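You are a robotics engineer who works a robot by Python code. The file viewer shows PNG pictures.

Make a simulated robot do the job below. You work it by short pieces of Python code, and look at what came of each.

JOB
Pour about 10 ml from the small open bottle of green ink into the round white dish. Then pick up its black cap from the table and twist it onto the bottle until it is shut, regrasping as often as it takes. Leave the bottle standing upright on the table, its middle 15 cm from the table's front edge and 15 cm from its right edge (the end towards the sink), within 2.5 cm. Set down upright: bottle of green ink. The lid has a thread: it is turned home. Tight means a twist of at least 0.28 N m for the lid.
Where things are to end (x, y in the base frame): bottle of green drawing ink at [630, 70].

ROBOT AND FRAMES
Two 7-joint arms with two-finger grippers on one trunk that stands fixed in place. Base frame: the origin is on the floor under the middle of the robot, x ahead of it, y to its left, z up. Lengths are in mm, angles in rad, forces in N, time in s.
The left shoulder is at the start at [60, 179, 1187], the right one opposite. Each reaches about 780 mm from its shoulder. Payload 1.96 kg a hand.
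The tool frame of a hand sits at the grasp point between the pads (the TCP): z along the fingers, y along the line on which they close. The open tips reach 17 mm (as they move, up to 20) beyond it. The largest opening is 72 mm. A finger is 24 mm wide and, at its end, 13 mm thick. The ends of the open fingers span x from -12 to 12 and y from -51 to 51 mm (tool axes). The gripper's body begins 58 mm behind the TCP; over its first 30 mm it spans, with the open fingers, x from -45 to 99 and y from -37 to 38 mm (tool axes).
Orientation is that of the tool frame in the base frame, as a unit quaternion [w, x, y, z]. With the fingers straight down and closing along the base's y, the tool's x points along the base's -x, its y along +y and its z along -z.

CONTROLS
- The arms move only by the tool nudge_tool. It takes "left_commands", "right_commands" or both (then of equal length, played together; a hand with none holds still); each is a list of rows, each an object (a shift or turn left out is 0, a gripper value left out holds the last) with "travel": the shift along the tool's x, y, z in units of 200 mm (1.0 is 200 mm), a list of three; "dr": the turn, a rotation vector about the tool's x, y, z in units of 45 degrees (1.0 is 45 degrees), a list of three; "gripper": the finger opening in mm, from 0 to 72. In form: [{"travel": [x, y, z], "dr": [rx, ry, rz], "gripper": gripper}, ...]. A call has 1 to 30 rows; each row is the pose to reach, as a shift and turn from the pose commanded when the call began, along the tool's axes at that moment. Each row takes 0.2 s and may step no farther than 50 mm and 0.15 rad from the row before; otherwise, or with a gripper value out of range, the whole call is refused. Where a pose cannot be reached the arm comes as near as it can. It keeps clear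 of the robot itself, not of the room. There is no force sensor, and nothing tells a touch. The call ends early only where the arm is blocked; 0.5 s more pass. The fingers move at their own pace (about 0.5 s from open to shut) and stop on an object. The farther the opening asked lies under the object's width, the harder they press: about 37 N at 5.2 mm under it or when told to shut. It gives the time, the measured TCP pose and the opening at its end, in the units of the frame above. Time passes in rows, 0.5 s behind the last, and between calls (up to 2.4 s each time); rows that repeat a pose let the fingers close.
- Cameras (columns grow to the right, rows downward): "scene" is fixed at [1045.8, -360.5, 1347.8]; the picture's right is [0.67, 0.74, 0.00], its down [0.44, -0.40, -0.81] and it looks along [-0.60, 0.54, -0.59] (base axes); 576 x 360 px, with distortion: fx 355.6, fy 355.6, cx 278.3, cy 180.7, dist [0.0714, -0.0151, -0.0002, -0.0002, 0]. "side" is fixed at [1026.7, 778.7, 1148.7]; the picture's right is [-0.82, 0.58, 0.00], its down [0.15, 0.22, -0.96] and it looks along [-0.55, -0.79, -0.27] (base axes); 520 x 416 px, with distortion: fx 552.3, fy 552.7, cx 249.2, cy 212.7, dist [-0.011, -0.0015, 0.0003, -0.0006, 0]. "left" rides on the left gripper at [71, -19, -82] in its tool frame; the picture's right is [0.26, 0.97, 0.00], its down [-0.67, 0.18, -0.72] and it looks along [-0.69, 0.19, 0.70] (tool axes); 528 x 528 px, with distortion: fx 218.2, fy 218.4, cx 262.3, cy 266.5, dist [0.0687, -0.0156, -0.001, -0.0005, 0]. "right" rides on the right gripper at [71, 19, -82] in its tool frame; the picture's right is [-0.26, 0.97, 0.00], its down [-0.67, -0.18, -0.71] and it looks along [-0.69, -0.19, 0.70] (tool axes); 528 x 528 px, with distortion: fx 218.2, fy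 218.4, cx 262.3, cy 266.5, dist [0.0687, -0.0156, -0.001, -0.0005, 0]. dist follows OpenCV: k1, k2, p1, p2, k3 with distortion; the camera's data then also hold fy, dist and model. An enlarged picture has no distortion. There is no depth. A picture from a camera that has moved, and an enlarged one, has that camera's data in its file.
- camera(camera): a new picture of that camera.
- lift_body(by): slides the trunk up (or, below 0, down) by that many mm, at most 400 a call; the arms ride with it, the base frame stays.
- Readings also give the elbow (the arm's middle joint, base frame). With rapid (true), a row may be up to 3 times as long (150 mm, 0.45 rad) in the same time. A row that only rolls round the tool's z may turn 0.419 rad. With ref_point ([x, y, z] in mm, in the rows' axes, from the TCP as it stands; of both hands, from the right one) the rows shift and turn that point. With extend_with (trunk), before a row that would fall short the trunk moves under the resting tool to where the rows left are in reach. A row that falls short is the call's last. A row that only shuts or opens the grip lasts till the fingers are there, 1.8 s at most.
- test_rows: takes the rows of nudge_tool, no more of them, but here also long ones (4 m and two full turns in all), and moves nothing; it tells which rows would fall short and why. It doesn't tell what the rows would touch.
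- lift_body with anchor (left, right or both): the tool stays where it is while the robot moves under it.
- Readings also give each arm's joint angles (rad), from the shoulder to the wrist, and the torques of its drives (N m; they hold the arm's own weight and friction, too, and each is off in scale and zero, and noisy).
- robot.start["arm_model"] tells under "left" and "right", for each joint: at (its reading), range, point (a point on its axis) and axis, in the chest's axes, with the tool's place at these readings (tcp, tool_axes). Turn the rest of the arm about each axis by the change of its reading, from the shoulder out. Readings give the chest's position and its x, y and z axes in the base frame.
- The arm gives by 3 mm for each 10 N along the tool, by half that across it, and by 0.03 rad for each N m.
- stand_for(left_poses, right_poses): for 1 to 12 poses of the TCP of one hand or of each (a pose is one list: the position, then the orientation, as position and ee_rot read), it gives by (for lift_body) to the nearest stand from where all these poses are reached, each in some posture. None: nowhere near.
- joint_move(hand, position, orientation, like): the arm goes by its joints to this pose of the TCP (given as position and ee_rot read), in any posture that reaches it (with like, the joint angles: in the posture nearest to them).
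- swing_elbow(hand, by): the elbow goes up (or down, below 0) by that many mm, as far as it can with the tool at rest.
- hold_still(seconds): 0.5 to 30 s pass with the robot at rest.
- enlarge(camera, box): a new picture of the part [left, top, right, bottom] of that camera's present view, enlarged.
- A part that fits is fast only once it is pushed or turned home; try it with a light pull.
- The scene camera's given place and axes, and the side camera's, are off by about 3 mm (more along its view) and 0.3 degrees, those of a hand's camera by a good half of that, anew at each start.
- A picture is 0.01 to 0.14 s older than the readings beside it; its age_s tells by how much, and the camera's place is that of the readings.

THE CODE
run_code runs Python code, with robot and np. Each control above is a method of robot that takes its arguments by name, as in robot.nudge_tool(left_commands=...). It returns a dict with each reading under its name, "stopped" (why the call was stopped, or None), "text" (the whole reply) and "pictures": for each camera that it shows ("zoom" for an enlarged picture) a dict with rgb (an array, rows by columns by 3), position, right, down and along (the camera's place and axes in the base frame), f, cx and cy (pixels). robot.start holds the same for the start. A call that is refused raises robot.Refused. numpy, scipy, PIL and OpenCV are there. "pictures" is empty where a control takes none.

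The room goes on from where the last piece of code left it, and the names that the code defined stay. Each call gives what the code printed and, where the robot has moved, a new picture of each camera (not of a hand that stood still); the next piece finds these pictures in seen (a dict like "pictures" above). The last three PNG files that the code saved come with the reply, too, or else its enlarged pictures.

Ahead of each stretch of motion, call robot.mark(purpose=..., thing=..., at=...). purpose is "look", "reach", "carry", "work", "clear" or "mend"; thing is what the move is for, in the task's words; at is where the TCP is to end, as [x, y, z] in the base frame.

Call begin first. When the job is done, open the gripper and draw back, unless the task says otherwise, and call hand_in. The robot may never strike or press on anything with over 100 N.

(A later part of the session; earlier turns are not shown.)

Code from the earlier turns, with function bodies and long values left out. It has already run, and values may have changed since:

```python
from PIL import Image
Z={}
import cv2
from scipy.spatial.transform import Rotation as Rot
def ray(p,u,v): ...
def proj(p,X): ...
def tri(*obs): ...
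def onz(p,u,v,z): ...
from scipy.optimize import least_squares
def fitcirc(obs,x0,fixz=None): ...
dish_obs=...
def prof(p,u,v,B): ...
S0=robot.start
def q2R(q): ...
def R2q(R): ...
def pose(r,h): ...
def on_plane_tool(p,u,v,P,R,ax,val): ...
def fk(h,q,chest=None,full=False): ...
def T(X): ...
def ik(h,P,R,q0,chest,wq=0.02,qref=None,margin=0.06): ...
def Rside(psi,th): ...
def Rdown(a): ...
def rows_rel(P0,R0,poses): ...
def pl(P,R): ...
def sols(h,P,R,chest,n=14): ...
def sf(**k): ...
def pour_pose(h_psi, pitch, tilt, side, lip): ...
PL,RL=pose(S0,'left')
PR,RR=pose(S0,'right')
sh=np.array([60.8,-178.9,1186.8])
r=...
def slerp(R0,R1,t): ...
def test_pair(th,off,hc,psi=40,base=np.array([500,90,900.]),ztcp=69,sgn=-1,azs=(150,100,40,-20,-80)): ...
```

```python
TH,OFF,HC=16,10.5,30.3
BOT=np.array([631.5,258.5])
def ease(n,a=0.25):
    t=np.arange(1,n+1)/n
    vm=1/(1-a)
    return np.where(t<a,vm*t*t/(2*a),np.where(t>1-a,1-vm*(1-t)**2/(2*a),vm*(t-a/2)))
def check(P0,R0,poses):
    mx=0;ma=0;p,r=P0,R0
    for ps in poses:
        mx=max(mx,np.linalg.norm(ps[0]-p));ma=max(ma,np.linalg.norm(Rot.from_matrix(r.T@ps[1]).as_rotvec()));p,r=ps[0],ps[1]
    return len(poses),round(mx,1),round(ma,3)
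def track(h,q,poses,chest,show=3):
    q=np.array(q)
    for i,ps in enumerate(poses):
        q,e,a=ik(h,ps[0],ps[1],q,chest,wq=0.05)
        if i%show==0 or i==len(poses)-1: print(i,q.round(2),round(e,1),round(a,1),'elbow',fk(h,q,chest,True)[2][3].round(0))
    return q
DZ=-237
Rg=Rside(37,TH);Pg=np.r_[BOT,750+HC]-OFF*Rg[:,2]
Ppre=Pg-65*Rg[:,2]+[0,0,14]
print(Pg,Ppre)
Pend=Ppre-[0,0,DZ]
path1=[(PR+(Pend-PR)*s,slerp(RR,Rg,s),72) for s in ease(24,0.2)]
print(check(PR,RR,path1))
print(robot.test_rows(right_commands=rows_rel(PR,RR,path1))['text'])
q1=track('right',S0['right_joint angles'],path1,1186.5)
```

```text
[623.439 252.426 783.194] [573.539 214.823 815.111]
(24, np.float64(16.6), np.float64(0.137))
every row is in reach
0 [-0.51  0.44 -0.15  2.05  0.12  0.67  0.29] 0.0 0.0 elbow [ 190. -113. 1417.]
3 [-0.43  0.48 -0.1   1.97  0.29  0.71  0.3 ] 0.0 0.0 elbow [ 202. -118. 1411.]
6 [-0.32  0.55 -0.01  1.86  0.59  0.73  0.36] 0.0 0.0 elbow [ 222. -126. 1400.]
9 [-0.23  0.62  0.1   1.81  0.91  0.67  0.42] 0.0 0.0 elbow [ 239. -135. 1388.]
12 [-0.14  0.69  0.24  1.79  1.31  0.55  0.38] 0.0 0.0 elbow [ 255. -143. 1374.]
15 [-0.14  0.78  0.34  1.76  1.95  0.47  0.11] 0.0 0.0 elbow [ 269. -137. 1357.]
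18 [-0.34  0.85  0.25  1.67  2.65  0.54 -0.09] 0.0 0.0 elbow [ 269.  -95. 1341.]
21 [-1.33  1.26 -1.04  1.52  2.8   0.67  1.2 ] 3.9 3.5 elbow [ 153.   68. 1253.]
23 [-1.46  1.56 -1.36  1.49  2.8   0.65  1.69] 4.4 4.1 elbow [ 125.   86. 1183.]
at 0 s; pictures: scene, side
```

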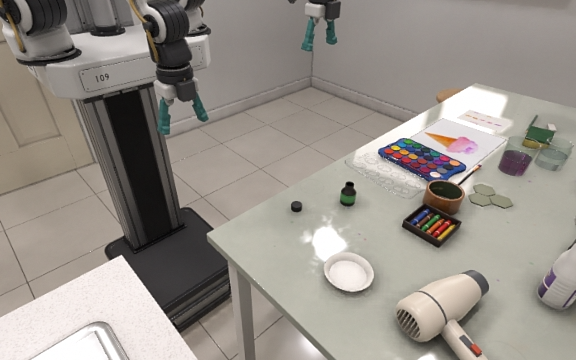

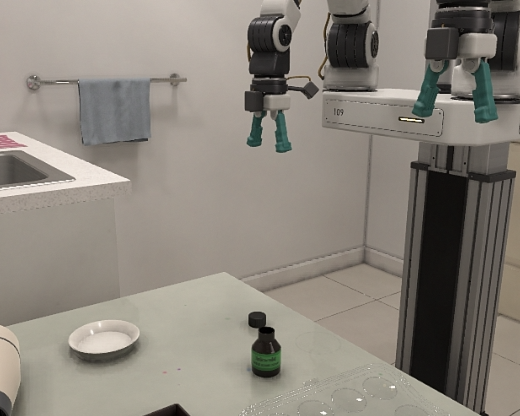

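```python
CH=1186.5+DZ
qpre,e,a=ik('right',Ppre,Rg,[-0.3,1.3,0.7,1.4,0.1,-0.7,2.3],CH,wq=0.02)
print(qpre,e,a)
q0=np.array(S0['right_joint angles'])
for t in np.linspace(0,1,7):
    p,Tm,pts,_=fk('right',q0+(qpre-q0)*t,1186.5,True);print(p.round(0),Tm[:,2].round(2),pts[3].round(0))
def seg(A,B,n,a=0.25,g=None):
    return [(A[0]+(B[0]-A[0])*s,slerp(A[1],B[1],s),g) for s in ease(n,a)]
def pour_pose(psi,pitch,tilt,lip,side=1):
    u_t=np.array([np.cos(np.radians(TH)),0,-np.sin(np.radians(TH))])
    R0=Rside(psi,pitch)
    from scipy.optimize import brentq
    f=lambda r:(R0@Rot.from_rotvec([0,0,-side*r]).as_matrix()@u_t)[2]-np.cos(np.radians(tilt))
    r=brentq(f,0,3.0)
    R=R0@Rot.from_rotvec([0,0,-side*r]).as_matrix()
    u=R@u_t;dn=np.array([0,0,-1.]);dn=dn-u*(dn@u);dn/=np.linalg.norm(dn)
    P=np.array(lip,float)-10.8*dn-(60-HC)*u-OFF*R[:,2]
    return P,R
Rt=Rside(30,TH);Pt=np.array([625,71,750+HC])-OFF*Rt[:,2]
keys=[(Ppre,Rg),(Pg,Rg),(Pg+[0,0,50],Rg)]+[pour_pose(9,14,t,[768,57,z]) for t,z in [(20,845),(45,822),(60,808),(75,802),(90,802),(45,822),(15,845)]]+[(Pt+[0,0,30],Rt),(Pt,Rt)]
q=qpre
for A,B in zip(keys[:-1],keys[1:]):
    for ps in seg(A,B,6): q,e,a=ik('right',ps[0],ps[1],q,CH,wq=0.05)
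    pts=fk('right',q,CH,True)[2]
    print(B[0].round(0),q.round(2),round(e,1),round(a,1),'elbow',pts[3].round(0),'D',np.linalg.norm(pts[5]-pts[1]).round(0))
```

```text
[-0.123  1.12   0.76   1.509  0.127 -0.623  2.362] 6.253978376226955e-05 1.2455962119281304e-05
[ 398.  -49. 1007.] [ 0. -0. -1.] [ 187. -114. 1419.]
[434.   7. 985.] [ 0.15  0.12 -0.98] [ 213. -107. 1401.]
[462.  67. 973.] [ 0.27  0.27 -0.92] [ 237. -103. 1380.]
[485. 127. 973.] [ 0.39  0.43 -0.81] [ 259. -103. 1358.]
[509. 176. 989.] [ 0.5   0.56 -0.66] [ 279. -107. 1334.]
[ 538.  208. 1017.] [ 0.63  0.62 -0.47] [ 296. -114. 1308.]
[ 574.  215. 1052.] [ 0.77  0.58 -0.28] [ 310. -124. 1282.]
[623. 252. 783.] [-0.29  1.36  0.71  1.04  0.12 -0.44  2.32] 0.0 0.0 elbow [312. -79. 982.] D 541.0
[623. 252. 833.] [-0.29  1.22  0.68  1.11  0.26 -0.4   2.27] 0.0 0.0 elbow [ 306.  -83. 1019.] D 532.0
[764.  36. 823.] [-0.19  1.29  0.34  0.84  0.54 -0.4   1.98] 0.0 0.0 elbow [ 322. -116.  993.] D 561.0
[767.  28. 811.] [-0.26  1.31  0.16  0.81  0.51 -0.37  1.73] 0.0 0.0 elbow [ 320. -105.  988.] D 563.0
[768.  26. 805.] [-0.31  1.33  0.04  0.79  0.51 -0.34  1.57] 0.0 0.0 elbow [318. -96. 982.] D 565.0
[770.  26. 807.] [-0.36  1.33 -0.09  0.78  0.52 -0.31  1.4 ] 0.0 0.0 elbow [315. -87. 982.] D 566.0
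[771.  29. 815.] [-0.42  1.33 -0.23  0.77  0.54 -0.27  1.24] 0.0 0.0 elbow [311. -76. 983.] D 566.0
[767.  28. 811.] [-0.26  1.31  0.15  0.81  0.51 -0.36  1.73] 0.0 0.0 elbow [ 320. -104.  988.] D 563.0
[764.  38. 822.] [-0.19  1.3   0.37  0.83  0.54 -0.41  2.04] 0.0 0.0 elbow [ 323. -117.  990.] D 562.0
[616.  66. 813.] [ 0.24  1.05  0.78  1.71 -0.11 -0.62  2.52] 0.0 0.0 elbow [ 306. -214. 1064.] D 436.0
[616.  66. 783.] [ 0.23  1.14  0.76  1.67 -0.16 -0.66  2.52] 0.0 0.0 elbow [ 315. -213. 1041.] D 443.0
at 0 s; pictures: none, as the robot has not moved
```

```python
LOG=[]
def show(r):
    global last
    last=r;LOG.append({k:v for k,v in r.items() if k!='pictures'})
    print(r['text'])
robot.mark(purpose='reach',thing='bottle of green ink',at=[float(x) for x in Pg])
r=robot.joint_move(hand='right',position=[float(x) for x in Pend],orientation=[float(x) for x in R2q(Rg)],like=[float(x) for x in qpre])
show(r)
dz=Ppre[2]-r['right_position'][2]
if r['stopped'] is None and abs(dz-DZ)<15:
    r=robot.lift_body(by=float(dz));show(r)
```

```text
time: 2.4
left_position: [412.5, 354.7, 1095.5]
left_ee_rot: [0.002, 0.001, 1.0, 0.0]
left_grip_width: 72.2
left_joint angles: [0.461, 0.298, 0.0, 1.876, 0.0, 0.963, -0.461]
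left_joint torques: [-0.11, -13.12, 0.03, -7.64, 0.05, 0.0, -0.02]
left_elbow: [159.2, 227.7, 1435.4]
right_position: [574.8, 215.5, 1050.6]
right_ee_rot: [-0.19, 0.757, 0.253, 0.572]
right_grip_width: 72.1
right_joint angles: [-0.115, 1.121, 0.77, 1.511, 0.124, -0.627, 2.354]
right_joint torques: [0.75, -15.89, 4.78, -4.41, -0.59, -0.69, -0.01]
right_elbow: [309.7, -127.7, 1282.7]
trunk travel left (down, up): [-732.0, 258.0]
chest position: [3.7, 0.4, 1185.7]
chest axes: [[1.0, 0.0, -0.0021], [0.0, 1.0, -0.0012], [0.0021, 0.0012, 1.0]]
time: 5.8
left_position: [412.4, 353.1, 860.8]
left_ee_rot: [0.001, 0.001, 1.0, 0.0]
left_grip_width: 72.2
left_joint angles: [0.464, 0.304, 0.003, 1.878, 0.0, 0.956, -0.459]
left_joint torques: [-0.32, -13.24, -0.04, -7.18, 0.06, -0.08, -0.05]
left_elbow: [162.2, 225.9, 1200.8]
right_position: [575.2, 216.0, 815.3]
right_ee_rot: [-0.191, 0.757, 0.254, 0.571]
right_grip_width: 72.1
right_joint angles: [-0.12, 1.124, 0.764, 1.508, 0.12, -0.627, 2.36]
right_joint torques: [0.19, -16.07, 4.81, -4.87, -0.52, -0.67, -0.06]
right_elbow: [310.2, -124.2, 1048.2]
trunk travel left (down, up): [-497.0, 493.0]
chest position: [1.7, 0.6, 954.5]
chest axes: [[1.0, 0.0, -0.0021], [0.0, 1.0, -0.0012], [0.0021, 0.0012, 1.0]]
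at 6 s; pictures: scene, right, left, side
```

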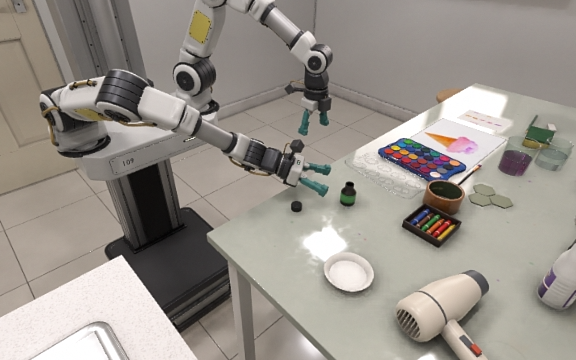

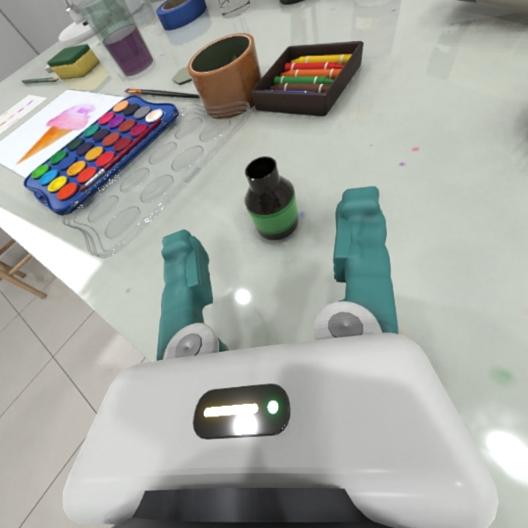

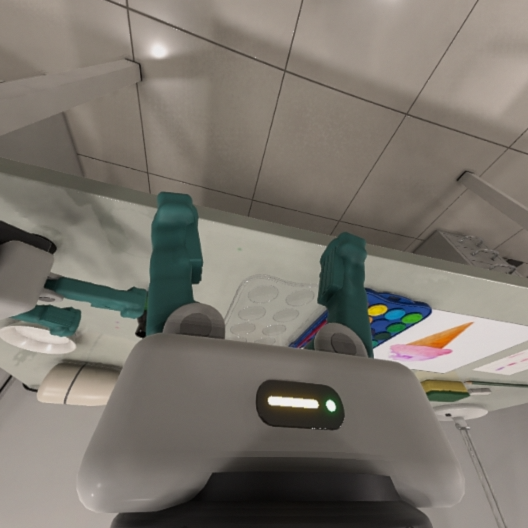

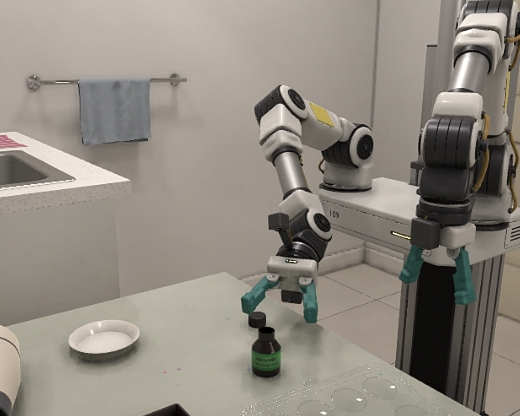

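```python
def zoom(cam,box,key=None,gam=None,up=1,name=None):
    p=robot.enlarge(camera=cam,box=[int(b) for b in box])['pictures']['zoom']
    if key: Z[key]=p
    return p
def zoom_at(cam,X,half,key=None):
    p=seen[cam] if cam in seen else robot.camera(camera=cam)['pictures'][cam]
    u,v=proj(p,np.array(X,float))[0];H,W=p['rgb'].shape[:2]
    hw=half*W/H;
    l=int(np.clip(u-hw,0,W-2*hw));t=int(np.clip(v-half,0,H-2*half))
    return zoom(cam,[l,t,l+2*hw,t+2*half],key)
def circ(c,r,ax=(0,0,1),n=72):
    ax=np.array(ax,float);ax/=np.linalg.norm(ax);e1=np.cross(ax,[0.3,0.5,0.1]);e1/=np.linalg.norm(e1);e2=np.cross(ax,e1)
    t=np.linspace(0,2*np.pi,n,endpoint=False)
    return np.array(c,float)+r*(np.outer(np.cos(t),e1)+np.outer(np.sin(t),e2))
def save(p,name,pts=(),gam=0.7,up=2):
    a=cv2.resize(p['rgb'],None,fx=up,fy=up,interpolation=cv2.INTER_CUBIC)
    a=np.clip((a/255.)**gam*255,0,255).astype(np.uint8)
    cols=[(255,0,0),(255,255,0),(0,255,255),(255,0,255),(0,128,255),(255,128,0)]
    for i,X in enumerate(pts):
        for u,v in proj(p,X):
            cv2.circle(a,(int(round((u+.5)*up-.5)),int(round((v+.5)*up-.5))),1,cols[i%6],-1)
    Image.fromarray(a).save(name)
def botmodel(base,u=(0,0,1)):
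    u=np.array(u,float);base=np.array(base,float)
    return [circ(base+60*u,10.8,u),circ(base+48*u,10.8,u),circ(base+35*u,19.3,u),circ(base+1*u,19.3,u)]
p=zoom_at('right',np.r_[BOT,782],50,'rb')
save(p,'a.png',botmodel(np.r_[BOT,750]))
p=zoom_at('scene',Ppre+[-15,-10,30],45,'sg');save(p,'b.png')
p=zoom_at('side',Ppre+[-15,-10,30],70,'dg');save(p,'c.png')
```

```text
at 6 s; pictures: a.png, b.png, c.png
```

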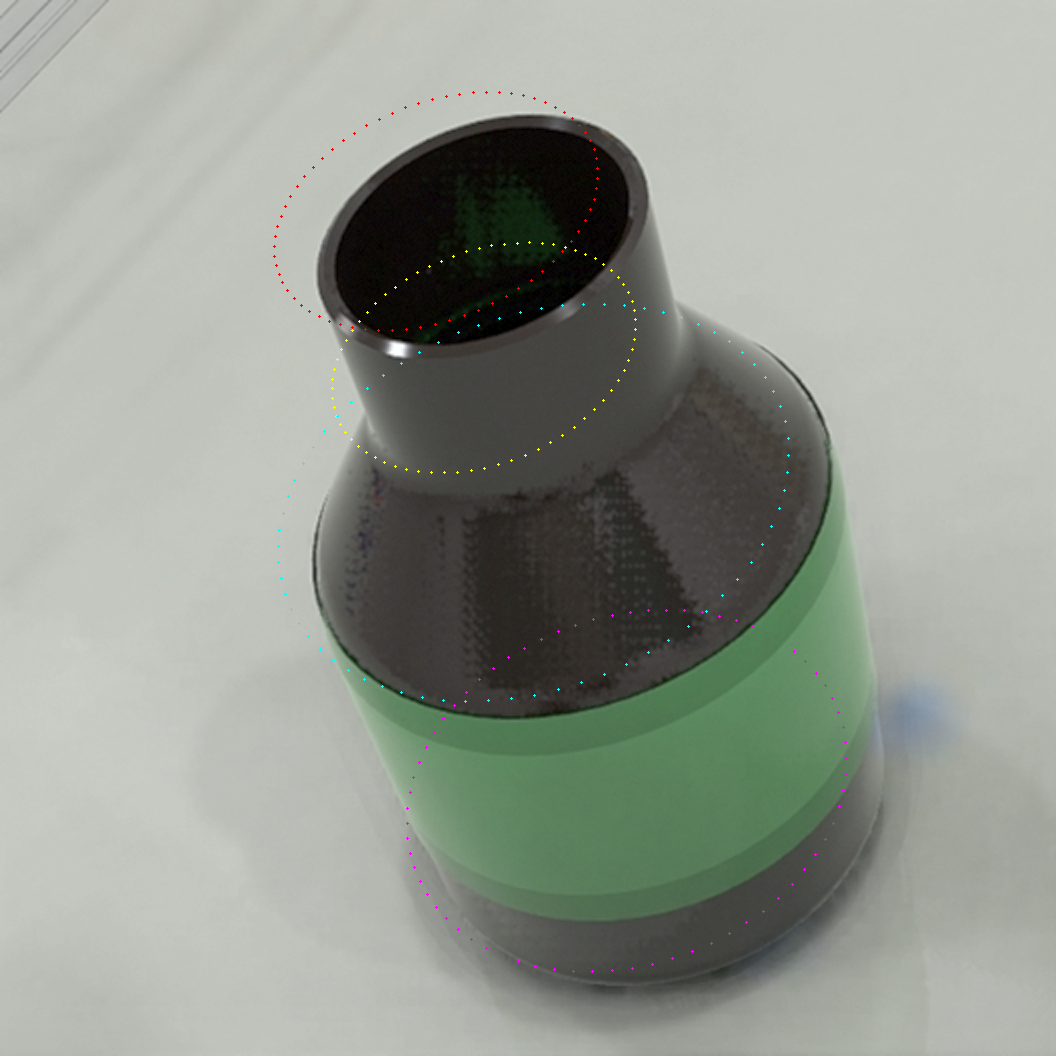

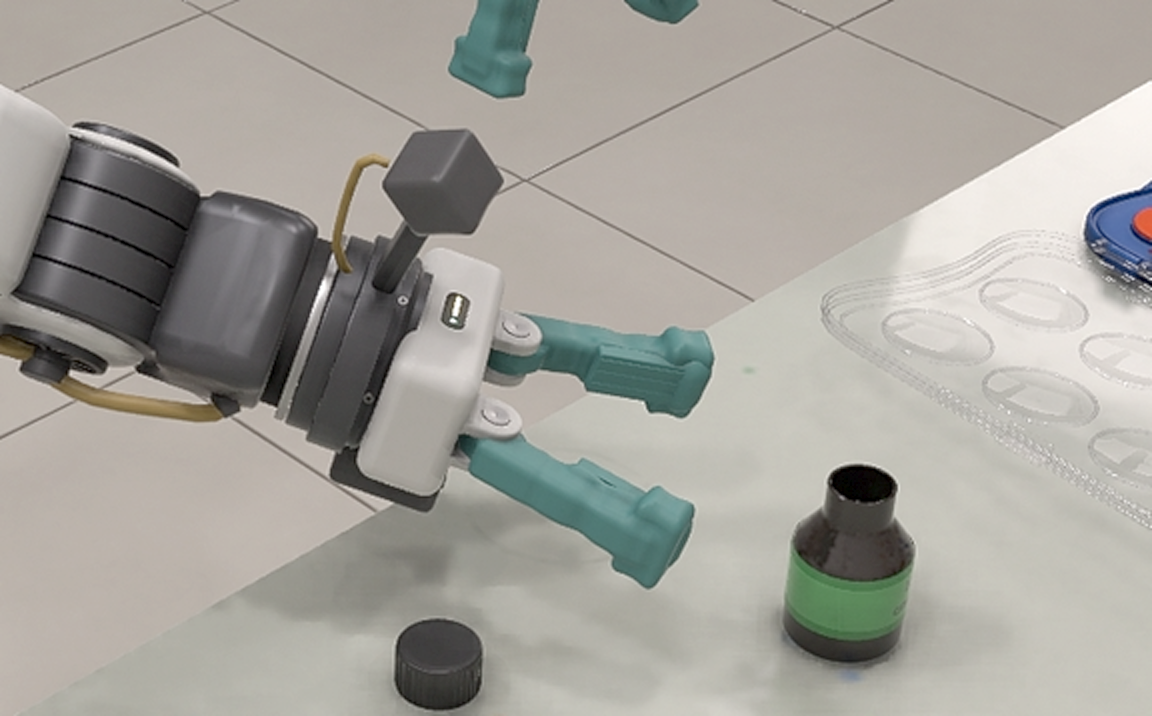

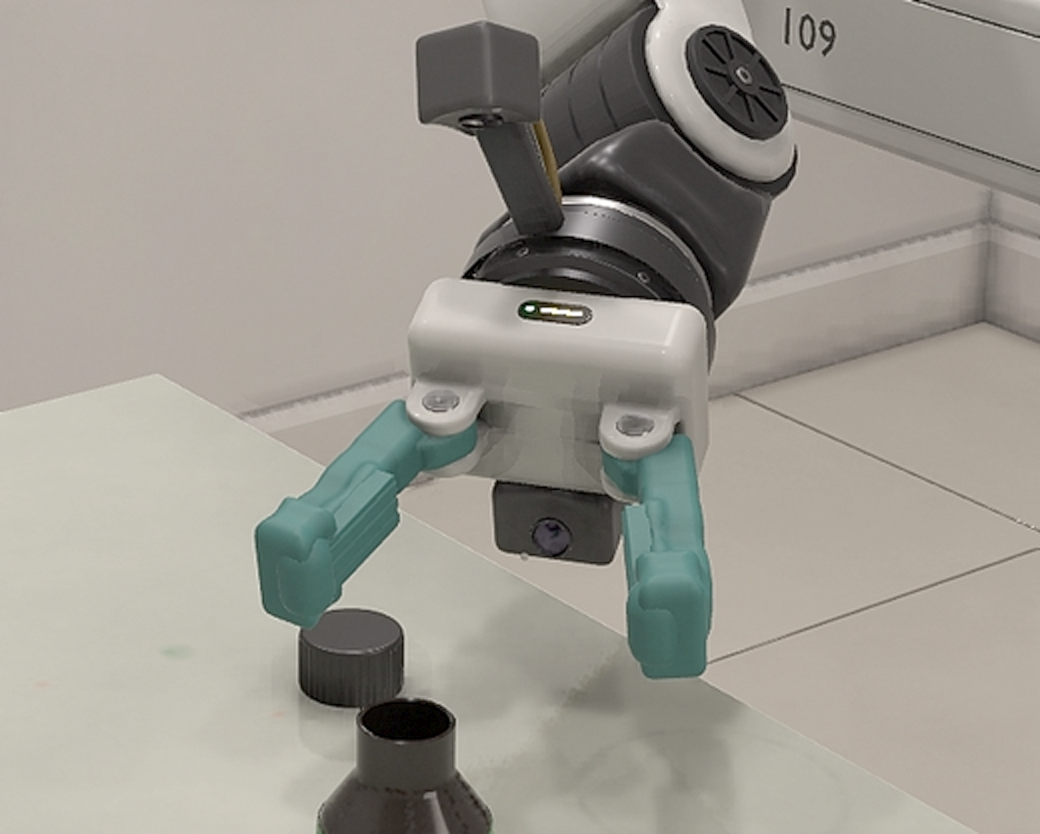

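```python
ST1=dict(last)
p=zoom('right',[160,250,380,470],'rh');save(p,'a.png')
p=zoom('left',[160,250,380,470],'lh');save(p,'b.png')
PRn,RRn=pose(last,'right')
p=zoom_at('scene',PRn+RRn@np.array([10,0,-40]),30,'sh');save(p,'c.png')
```

```text
at 6 s; pictures: a.png, b.png, c.png
```

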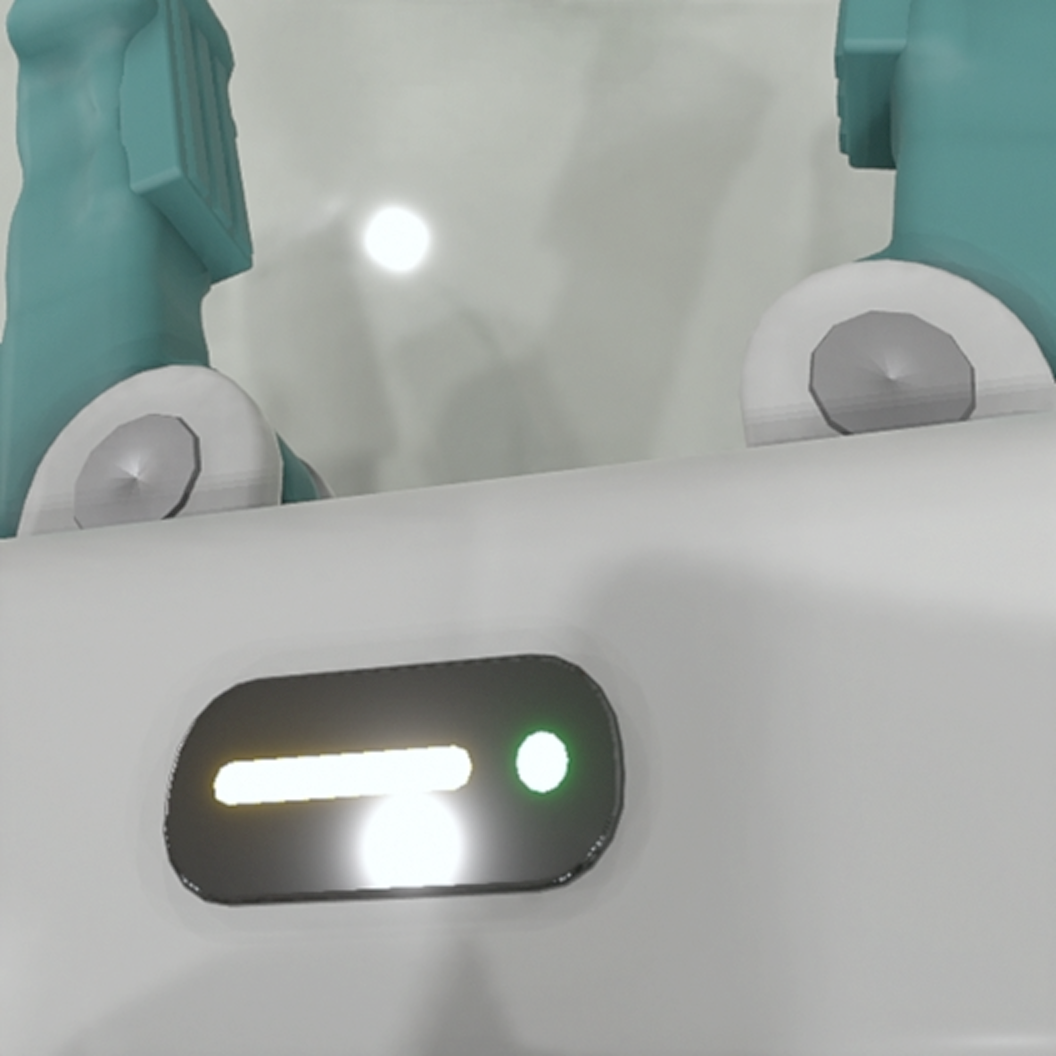

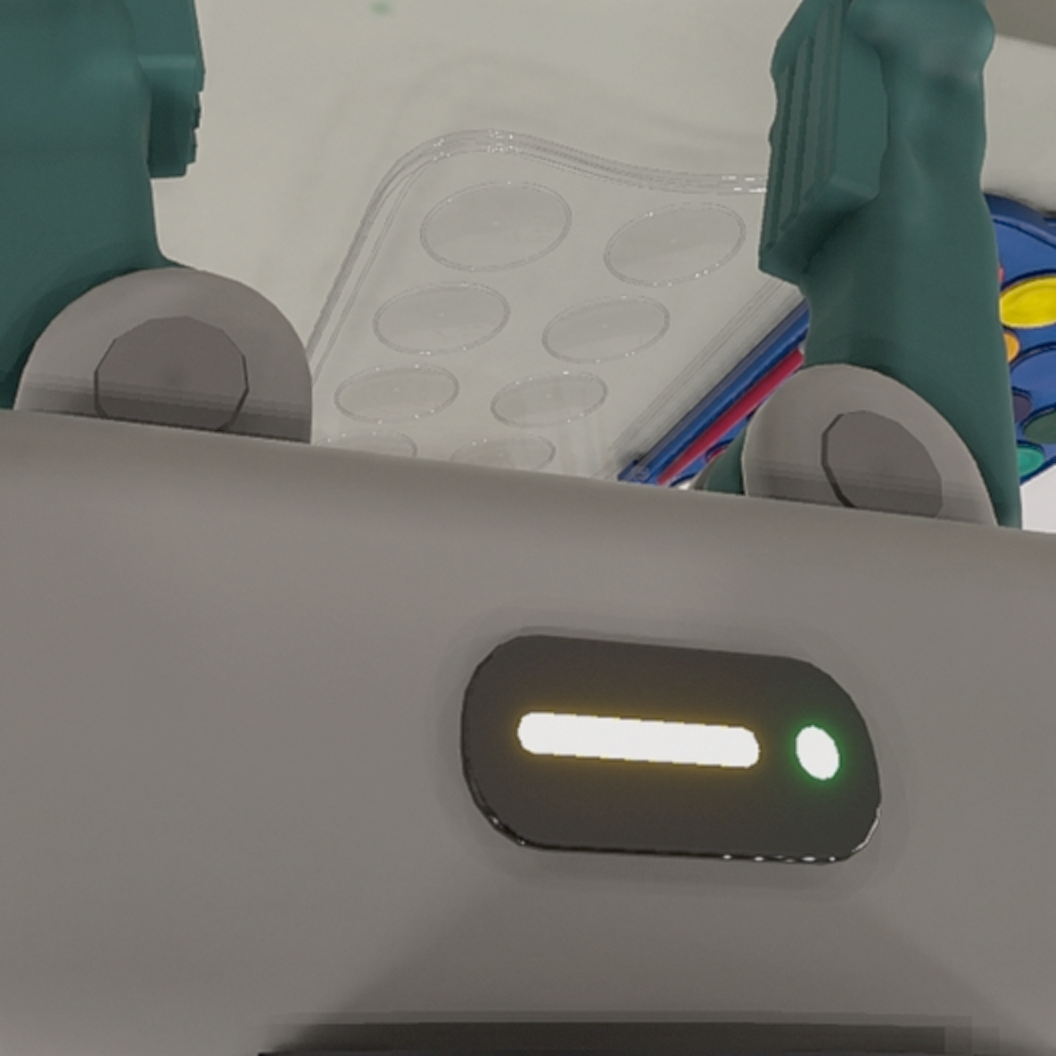

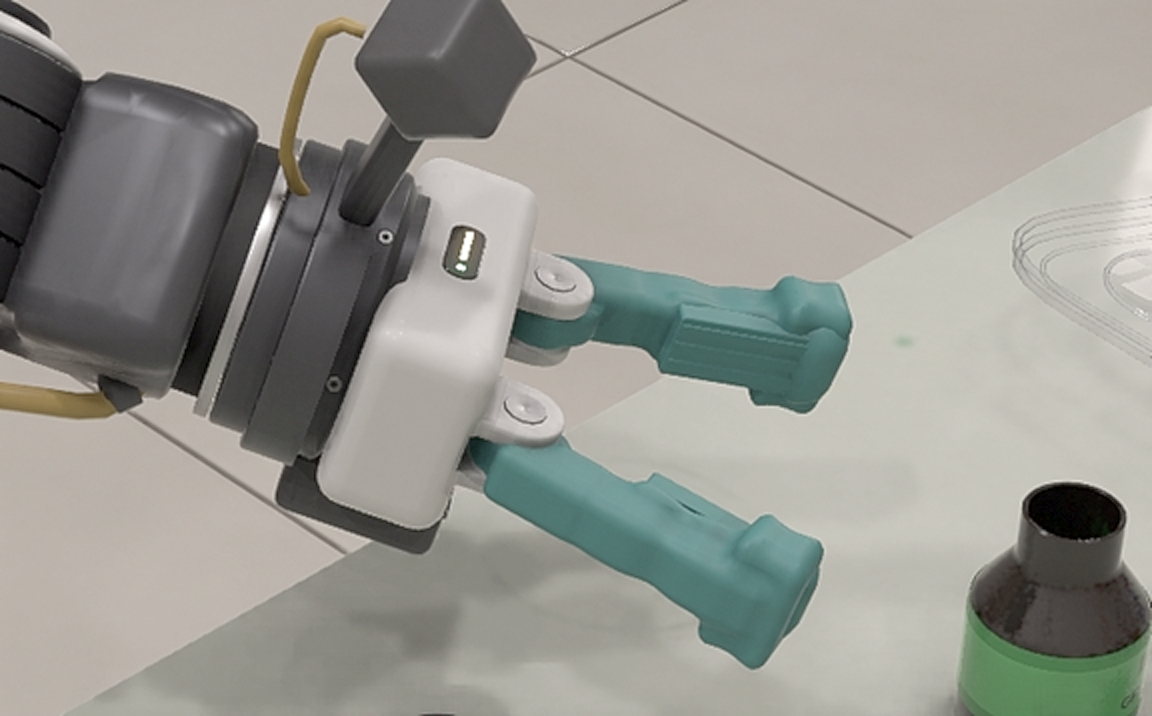

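```python
def h2(u,v): return ((u+.5)/2-.5,(v+.5)/2-.5)
camof={'s1':'scene','s2':'scene','sg':'scene','sh':'scene','d1':'side','d2':'side','dg':'side','f1':'side','r1':'right','rb':'right','rh':'right','l1':'left','lh':'left'}
CAMS=['scene','side','right','left']
def corr(p,cam,C):
    c=C[CAMS.index(cam)];B=np.stack([p['right'],p['down'],p['along']],1)
    q=dict(p);q['position']=np.array(p['position'])+B@c[:3]
    B2=B@Rot.from_rotvec(np.radians(c[3:])).as_matrix()
    q['right'],q['down'],q['along']=B2.T
    return q
tool_obs=[('rh','right',ST1,'h+',h2(893,378)),('rh','right',ST1,'h-',h2(135,475)),('rh','right',ST1,'led',h2(542,761.5)),
 ('lh','left',ST1,'h-',h2(174,380)),('lh','left',ST1,'h+',h2(883,468)),('lh','left',ST1,'led',h2(818,752.5)),
 ('sh','right',ST1,'h-',h2(557,278)),('sh','right',ST1,'h+',h2(525,407.5)),('sh','right',ST1,'led',h2(460.5,267.5)),
 ('dg','right',ST1,'h+',h2(440,401)),('dg','right',ST1,'h-',h2(634,425)),('dg','right',ST1,'led',h2(529,308)),
 ('f1','left',S0,'hb-',h2(318,158)),('f1','left',S0,'hb+',h2(687,158))]
pt_obs=[('s1','blue',(410,256)),('d1','blue',(186,323)),('r1','blue',(290,262)),('rb','blue',h2(915,716)),
 ('s1','or',(148,289)),('d1','or',(167,134)),('r1','or',(98,203)),('l1','or',(238,150)),
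 ('s1','gr',(333,28)),('sh','gr',h2(904,341)),('lh','gr',h2(380,8)),
 ('s1','g2',(73,340)),('d1','g2',(88,86)),('l1','g2',(155,132))]
circ_obs=[('s1','mouth',[(392,112),(418,98),(445,112)]),('d1','mouth',[(228,139),(266,122),(305,140)]),
 ('sh','mouth',[h2(1022,510),h2(1073,481),h2(1126,515)]),('dg','mouth',[h2(357,720),h2(406,698),h2(456,720)]),
 ('rb','mouth',[h2(*a) for a in [(317,272),(345,200),(420,141),(530,114),(610,132),(648,190),(420,358),(560,320)]]),
 ('r1','mouth',[(459,292),(440,315),(413,322)]),
 ('rb','shoulder',[h2(*a) for a in [(313,570),(345,650),(420,702),(510,718),(640,697),(760,620),(822,520),(831,455)]]),
 ('rb','base',[h2(*a) for a in [(520,965),(620,986),(730,968),(830,898),(879,810)]]),
 ('d1','base',[(264,361),(215,349),(315,349)]),('s1','base',[(402,248),(372,239),(435,241)]),
 ('s1','cap',[(68,234),(101,214),(134,234),(101,254)]),('d1','cap',[(183,71),(223,52),(265,71),(223,90)]),('l1','cap',[(190,105),(204,90),(243,126),(228,140)]),
 ('r1','cap',[(151,162),(104,200),(84,182),(128,145)]),
 ('s2','dish',dish_obs[0][1]),('d2','dish',dish_obs[1][1]),('l1','dish',dish_obs[2][1])]
def unpack(x):
    d={'C':x[:24].reshape(4,6)};h=x[24:27]
    d.update({'h+':h,'h-':h*[1,-1,1],'hb+':h*[-1,1,1],'hb-':h*[-1,-1,1],'led':x[27:30]})
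    zt=x[30];d['zt']=zt
    for i,k in enumerate(['blue','or','gr','g2']): d[k]=np.r_[x[31+2*i:33+2*i],zt]
    b=x[39:41];d['mouth']=(np.r_[b,x[41]],x[42]);d['shoulder']=(np.r_[b,x[43]],x[44]);d['base']=(np.r_[b,zt+0.5],x[44]-0.3)
    d['cap']=(x[45:48],x[48]);d['dish']=(x[49:52],x[52])
    return d
def resid(x):
    d=unpack(x);C=d['C'];r=[]
    for i in range(4):
        s=1 if i<2 else 0.55
        r+=list(C[i,:3]/(np.array([2,2,3.5])*s))+list(C[i,3:]/(0.22*s))
    def pr(p,X,uv,sig):
        o,dd=ray(p,*uv);e=(X-o)-dd*((X-o)@dd);return list(e/sig)
    for k,h,st,f,uv in tool_obs:
        P,R=pose(st,h);r+=pr(corr(Z[k],camof[k],C),P+R@d[f],uv,0.15 if camof[k]==h else 0.4)
    for k,f,uv in pt_obs: r+=pr(corr(Z[k],camof[k],C),d[f],uv,0.6)
    for k,f,pts in circ_obs:
        p=corr(Z[k],camof[k],C);c,rad=d[f]
        for uv in pts:
            q=onz(p,*uv,c[2]);o,dd=ray(p,*uv);n=(q-c)/np.linalg.norm(q-c);t=np.cross([0,0,1],n);m=np.cross(t,dd);m/=np.linalg.norm(m)
            r.append((np.linalg.norm(q-c)-rad)*abs(m@n)/(0.25 if k=='rb' else 0.45))
    return np.array(r)
x0=np.r_[np.zeros(24),9,24.5,-49,22,5,-65,750,648,242,587,143,520,360,590,105,632,257,810,10.8,785,19.3,561,141,765,13.3,783,72,767,50]
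s=least_squares(resid,x0,loss='soft_l1');D=unpack(s.x);CC=D['C']
sd=np.sqrt(np.diag(np.linalg.inv(s.jac.T@s.jac)))
for k,v in D.items(): print(k,v)
print('rms',np.sqrt(np.mean(resid(s.x)**2)),'sd zt',sd[30],'bot',sd[39:42],'cap',sd[45:48])
```

```text
C [[-0.922  0.182  0.244 -0.053 -0.081  0.075]
 [ 1.286 -0.557 -3.404  0.085  0.02  -0.066]
 [-2.818 -0.262 -0.577 -0.088  0.128  0.076]
 [-1.519  1.05  -4.14   0.093 -0.126  0.231]]
h+ [  9.857  25.142 -51.148]
h- [  9.857 -25.142 -51.148]
hb+ [ -9.857  25.142 -51.148]
hb- [ -9.857 -25.142 -51.148]
led [ 25.481   6.525 -73.345]
zt 750.3055573341231
blue [646.919 240.908 750.306]
or [585.749 141.922 750.306]
gr [510.515 350.068 750.306]
g2 [587.399  96.709 750.306]
mouth (array([630.084, 256.814, 810.017]), np.float64(10.980993246551028))
shoulder (array([630.084, 256.814, 785.596]), np.float64(19.289557302953945))
base (array([630.084, 256.814, 750.806]), np.float64(18.989557302953944))
cap (array([559.928, 139.635, 765.512]), np.float64(13.63124727025134))
dish (array([782.388,  69.144, 767.036]), np.float64(50.054876748290184))
rms 0.6259423981147529 sd zt 1.00663737972303 bot [0.699 0.453 0.966] cap [0.743 0.44  1.019]
at 6 s; pictures: none, as the robot has not moved
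```

```python
ZT=750.3;BOT=D['mouth'][0][:2].copy();CAP=D['cap'][0].copy();DISH=D['dish'][0].copy()
def cz(cam,X,half,key=None):
    return corr(zoom_at(cam,X,half,key),cam,CC)
def go(right=None,left=None,base=None,**k):
    a={}
    for h,ps in (('right',right),('left',left)):
        if ps is not None:
            P0,R0=pose(last,h) if base is None or h not in base else base[h]
            print(h,'rows',check(P0,R0,ps));a[h+'_commands']=rows_rel(P0,R0,ps)
    r=robot.nudge_tool(**a,**k);show(r)
    for h,ps in (('right',right),('left',left)):
        if ps is not None:
            P,R=pose(r,h);print(h,'err',(P-ps[-1][0]).round(1),np.degrees(Rot.from_matrix(R@ps[-1][1].T).as_rotvec()).round(2))
    return r
def spline(pts,n,a=0.25):
    from scipy.interpolate import CubicSpline
    pts=np.array(pts,float);d=np.r_[0,np.cumsum(np.linalg.norm(np.diff(pts,axis=0),axis=1))]
    cs=CubicSpline(d/d[-1],pts,bc_type='natural');s=ease(n,a);return cs(s),s
Pg=np.r_[BOT,ZT+HC]-OFF*Rg[:,2]
P0,R0=pose(last,'right')
pp,ss=spline([P0,Pg-25*Rg[:,2]+[0,0,2],Pg],8,0.35)
robot.mark(purpose='reach',thing='bottle of green ink',at=[float(x) for x in Pg])
r=go(right=[(p,slerp(R0,Rg,s),72-14*s) for p,s in zip(pp,ss)])
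```

```text
right rows (8, np.float64(12.8), np.float64(0.0))
time: 8.4
left_position: [412.4, 353.0, 860.3]
left_ee_rot: [0.001, 0.001, 1.0, 0.0]
left_grip_width: 72.2
left_joint angles: [0.463, 0.304, 0.003, 1.878, 0.0, 0.955, -0.459]
left_joint torques: [-0.28, -13.7, -0.01, -7.3, 0.07, -0.03, -0.05]
left_elbow: [162.2, 225.9, 1200.8]
right_position: [621.5, 250.2, 782.9]
right_ee_rot: [-0.191, 0.757, 0.255, 0.57]
right_grip_width: 57.5
right_joint angles: [-0.271, 1.356, 0.733, 1.079, 0.099, -0.464, 2.321]
right_joint torques: [0.94, -18.9, 3.79, -5.14, -0.37, -0.64, -0.12]
right_elbow: [314.6, -85.5, 988.7]
right joints allow a turn about the tool's z of: [2.094, -5.061]
trunk travel left (down, up): [-497.0, 493.0]
chest position: [1.8, 0.8, 954.4]
chest axes: [[1.0, 0.0, -0.0022], [0.0, 1.0, -0.0013], [0.0022, 0.0013, 1.0]]
right err [-0.5 -0.5 -0.6] [-0.11  0.    0.17]
at 8 s; pictures: scene, right, side
```

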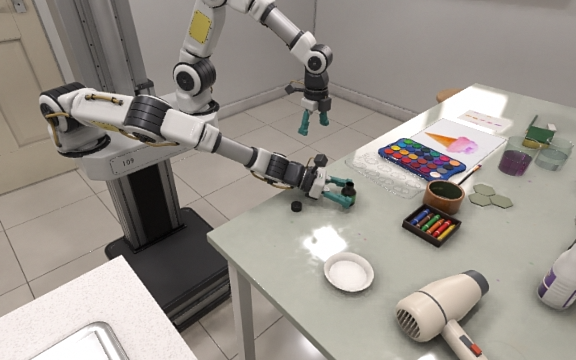

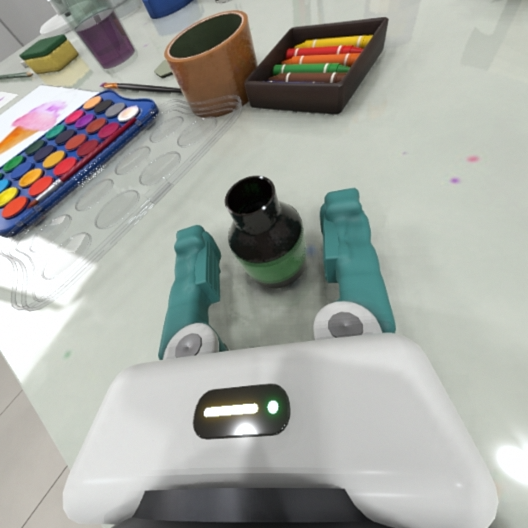

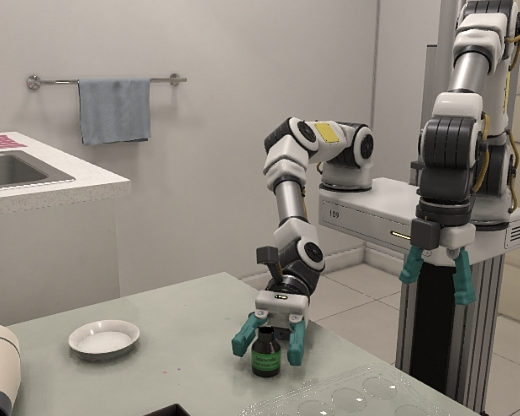

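```python
def botmodel(base,u=(0,0,1)):
    u=np.array(u,float);base=np.array(base,float)
    return [circ(base+59.7*u,11,u),circ(base+47.7*u,11,u),circ(base+35.3*u,19.3,u),circ(base+0.5*u,19,u)]
p=cz('right',np.r_[BOT,790],75,'rb2');save(p,'a.png',botmodel(np.r_[BOT,ZT]),gam=0.5)
p=cz('scene',np.r_[BOT,790]+[-30,-20,0],32,'s3');save(p,'b.png',botmodel(np.r_[BOT,ZT]))
p=cz('side',np.r_[BOT,785],45,'d3');save(p,'c.png',botmodel(np.r_[BOT,ZT]))
ST2=dict(last)
```

```text
at 8 s; pictures: a.png, b.png, c.png
```

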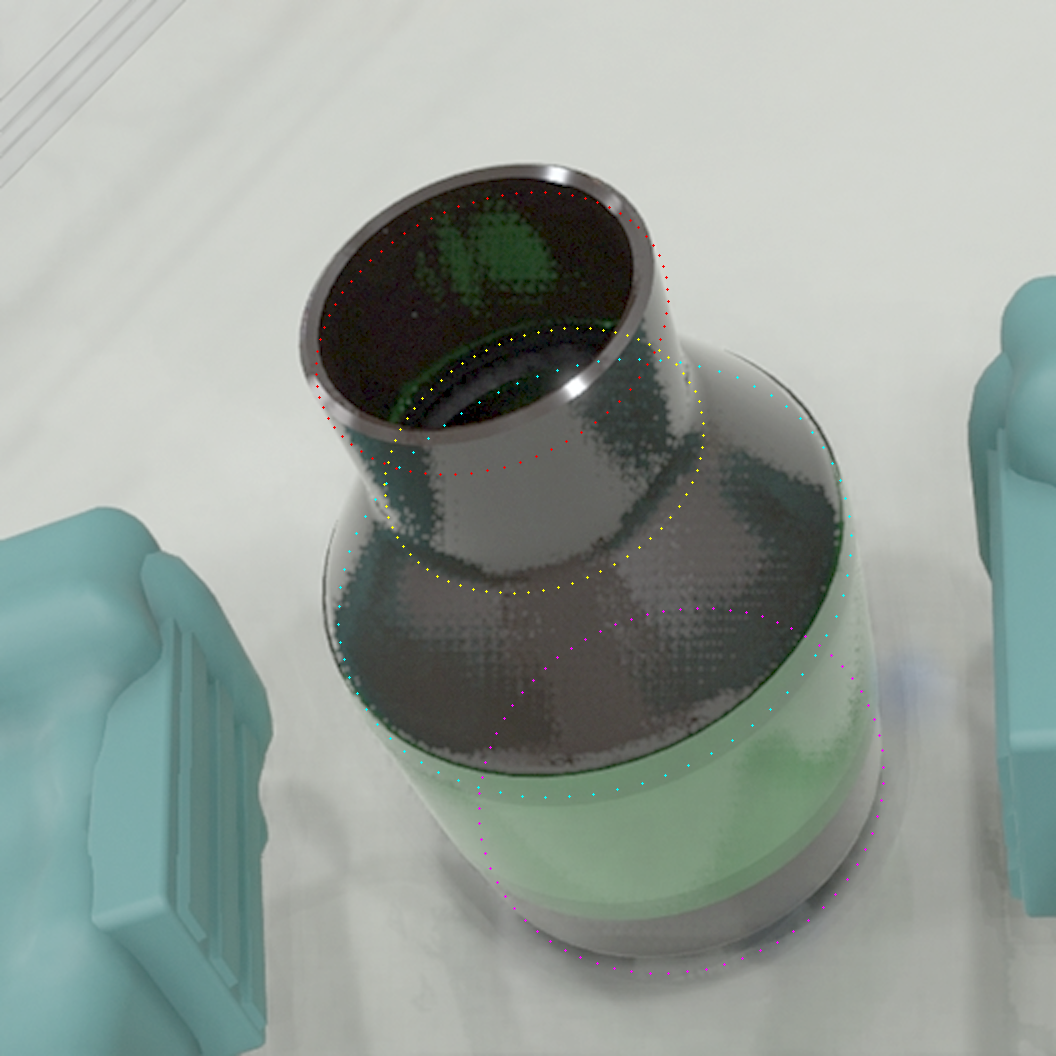

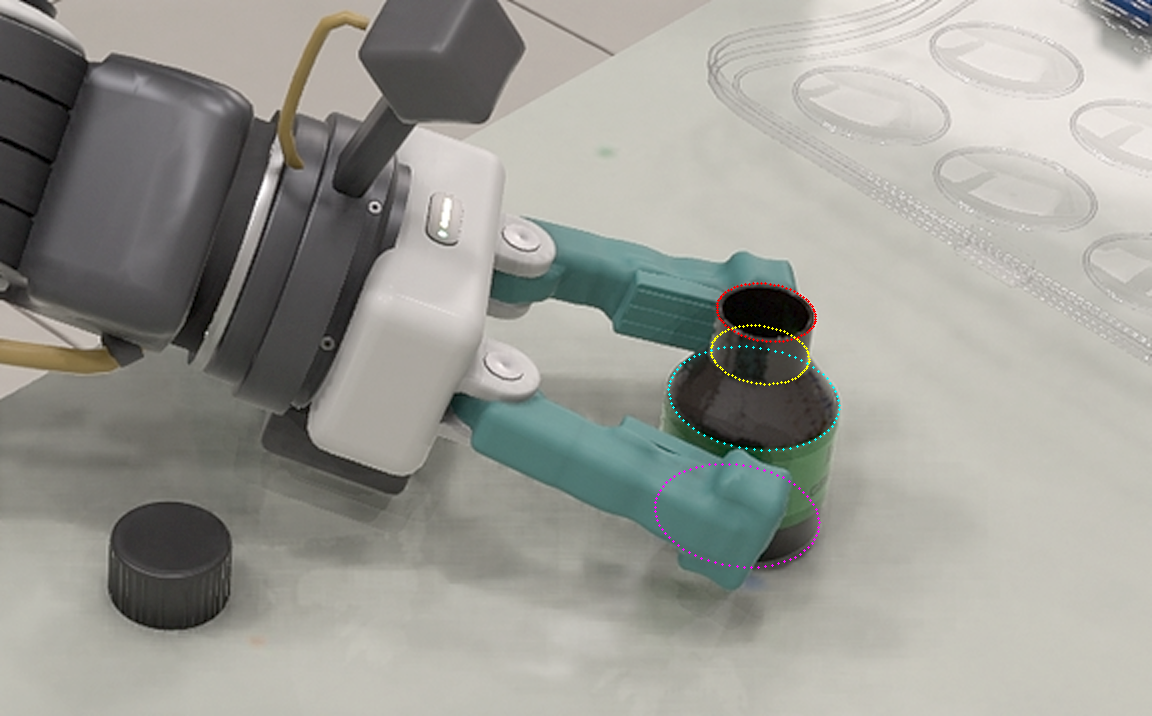

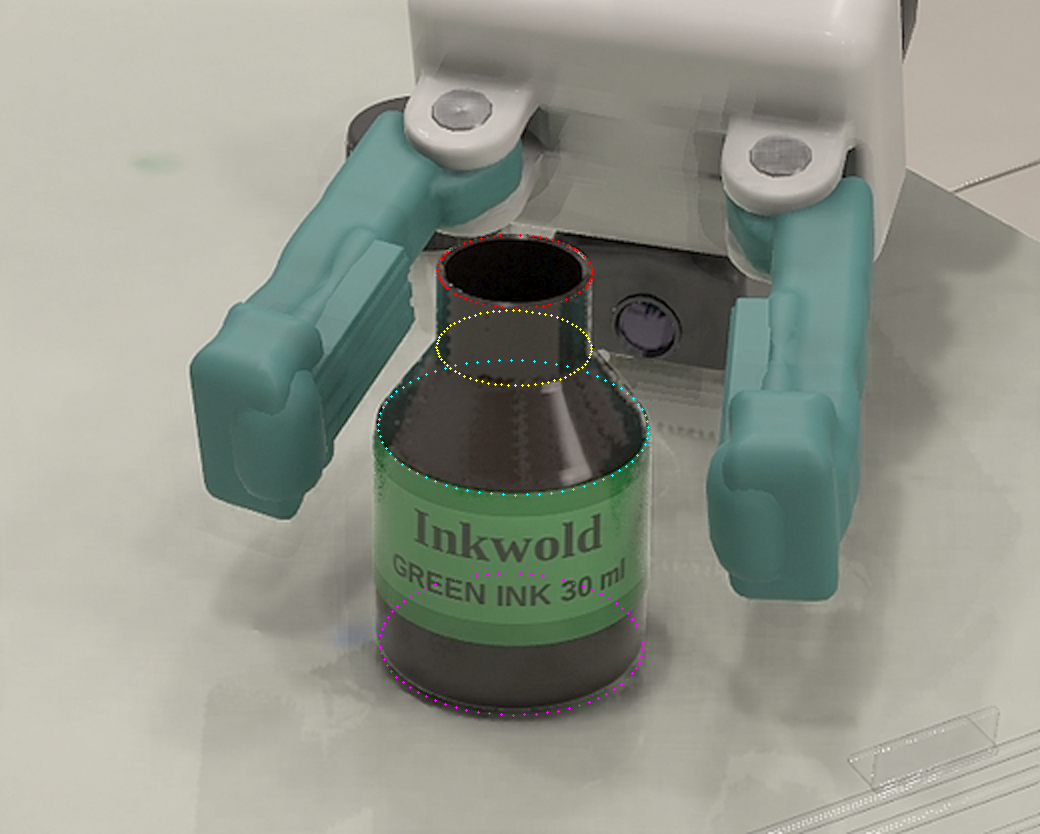

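```python
P,R=pose(last,'right')
s3,d3=corr(Z['s3'],'scene',CC),corr(Z['d3'],'side',CC)
hp,e=tri((s3,*h2(503,365)),(d3,*h2(462,110)));hm,e2=tri((s3,*h2(520,236)),(d3,*h2(781,157)))
print('hinge seen - predicted',hp-(P+R@D['h+']),hm-(P+R@D['h-']),e,e2)
mouth_px=[h2(*a) for a in [(300,340),(325,272),(400,200),(530,164),(600,180),(655,265),(610,365),(520,425),(420,445),(340,420)]]
sh_px=[h2(*a) for a in [(324,600),(345,680),(430,755),(530,775),(660,748),(780,670),(835,570),(842,510)]]
def fit_tool(p,P,R,obs,x0):
    # circles on one axis, in the tool frame; x = mouth centre(3), tilt(2)
    u0=np.array([np.cos(np.radians(TH)),0,-np.sin(np.radians(TH))])
    def res(x):
        u=R@Rot.from_rotvec([0,x[3],x[4]]).apply(u0);r=list(x[3:]/0.03)
        for dh,rad,pts in obs:
            c=P+R@x[:3]-dh*u;cc=proj(p,circ(c,rad,u,720))
            for uv in pts: r.append(np.min(np.linalg.norm(cc-uv,axis=1)))
        return r
    s=least_squares(res,x0,diff_step=1e-3,x_scale=[1,1,1,.02,.02]);return s.x,np.round(s.fun,1)
x,f=fit_tool(corr(Z['rb2'],'right',CC),P,R,[(0,11,mouth_px),(24.4,19.3,sh_px)],[28,0.5,2,0.001,0.001])
print(x,f,'mouth world',P+R@x[:3]);print('expected tool',R.T@(np.r_[BOT,810]-P))
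```

```text
hinge seen - predicted [-0.027  0.744 -1.19 ] [ 0.054  0.834 -1.205] [0.1, 0.1] [0.3, 0.3]
[30.801 -0.365  3.417 -0.005  0.005] [-0.2  0.2  0.4  0.8  0.   0.3  0.1  0.3  0.2  0.5  0.5  0.6  0.7  0.9  0.5  0.6  1.5  1.2  0.6  0.6] mouth world [630.665 257.661 811.55 ]
expected tool [29.041 -0.043  2.91 ]
at 8 s; pictures: none, as the robot has not moved
```

```python
P,R=pose(last,'right')
P1=P+1.6*np.array([np.cos(np.radians(37)),np.sin(np.radians(37)),0])+[0,0,1.0]
r=go(right=[(P1,R,48),(P1,R,40),(P1,R,30),(P1,R,30)])
p=cz('right',np.r_[BOT,790],75,'rb3');save(p,'a.png',botmodel(np.r_[BOT,ZT]),gam=0.5)
p=cz('scene',np.r_[BOT,790]+[-30,-20,0],32,'s4');save(p,'b.png',botmodel(np.r_[BOT,ZT]))
p=cz('side',np.r_[BOT,785],45,'d4');save(p,'c.png',botmodel(np.r_[BOT,ZT]))
ST3=dict(last)
```

```text
right rows (4, np.float64(1.9), 0)
time: 10.5
left_position: [412.4, 353.1, 860.3]
left_ee_rot: [0.001, 0.001, 1.0, 0.0]
left_grip_width: 72.2
left_joint angles: [0.463, 0.304, 0.003, 1.878, 0.0, 0.955, -0.459]
left_joint torques: [-0.29, -13.75, -0.06, -7.37, 0.07, -0.02, -0.02]
left_elbow: [162.2, 225.9, 1200.8]
right_position: [620.6, 250.3, 785.2]
right_ee_rot: [-0.19, 0.758, 0.253, 0.571]
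right_grip_width: 37.6
right_joint angles: [-0.269, 1.351, 0.735, 1.082, 0.101, -0.464, 2.318]
right_joint torques: [0.56, -19.71, 4.57, -5.25, -0.54, -0.75, -0.07]
right_elbow: [312.3, -85.7, 988.8]
right joints allow a turn about the tool's z of: [2.094, -5.061]
trunk travel left (down, up): [-497.0, 493.0]
chest position: [1.9, 0.8, 954.4]
chest axes: [[1.0, 0.0, -0.0023], [0.0, 1.0, -0.0014], [0.0023, 0.0014, 1.0]]
right err [-2.2 -0.9  1.3] [ 0.05 -0.01 -0.29]
at 11 s; pictures: scene, right, side, a.png, b.png, c.png
```

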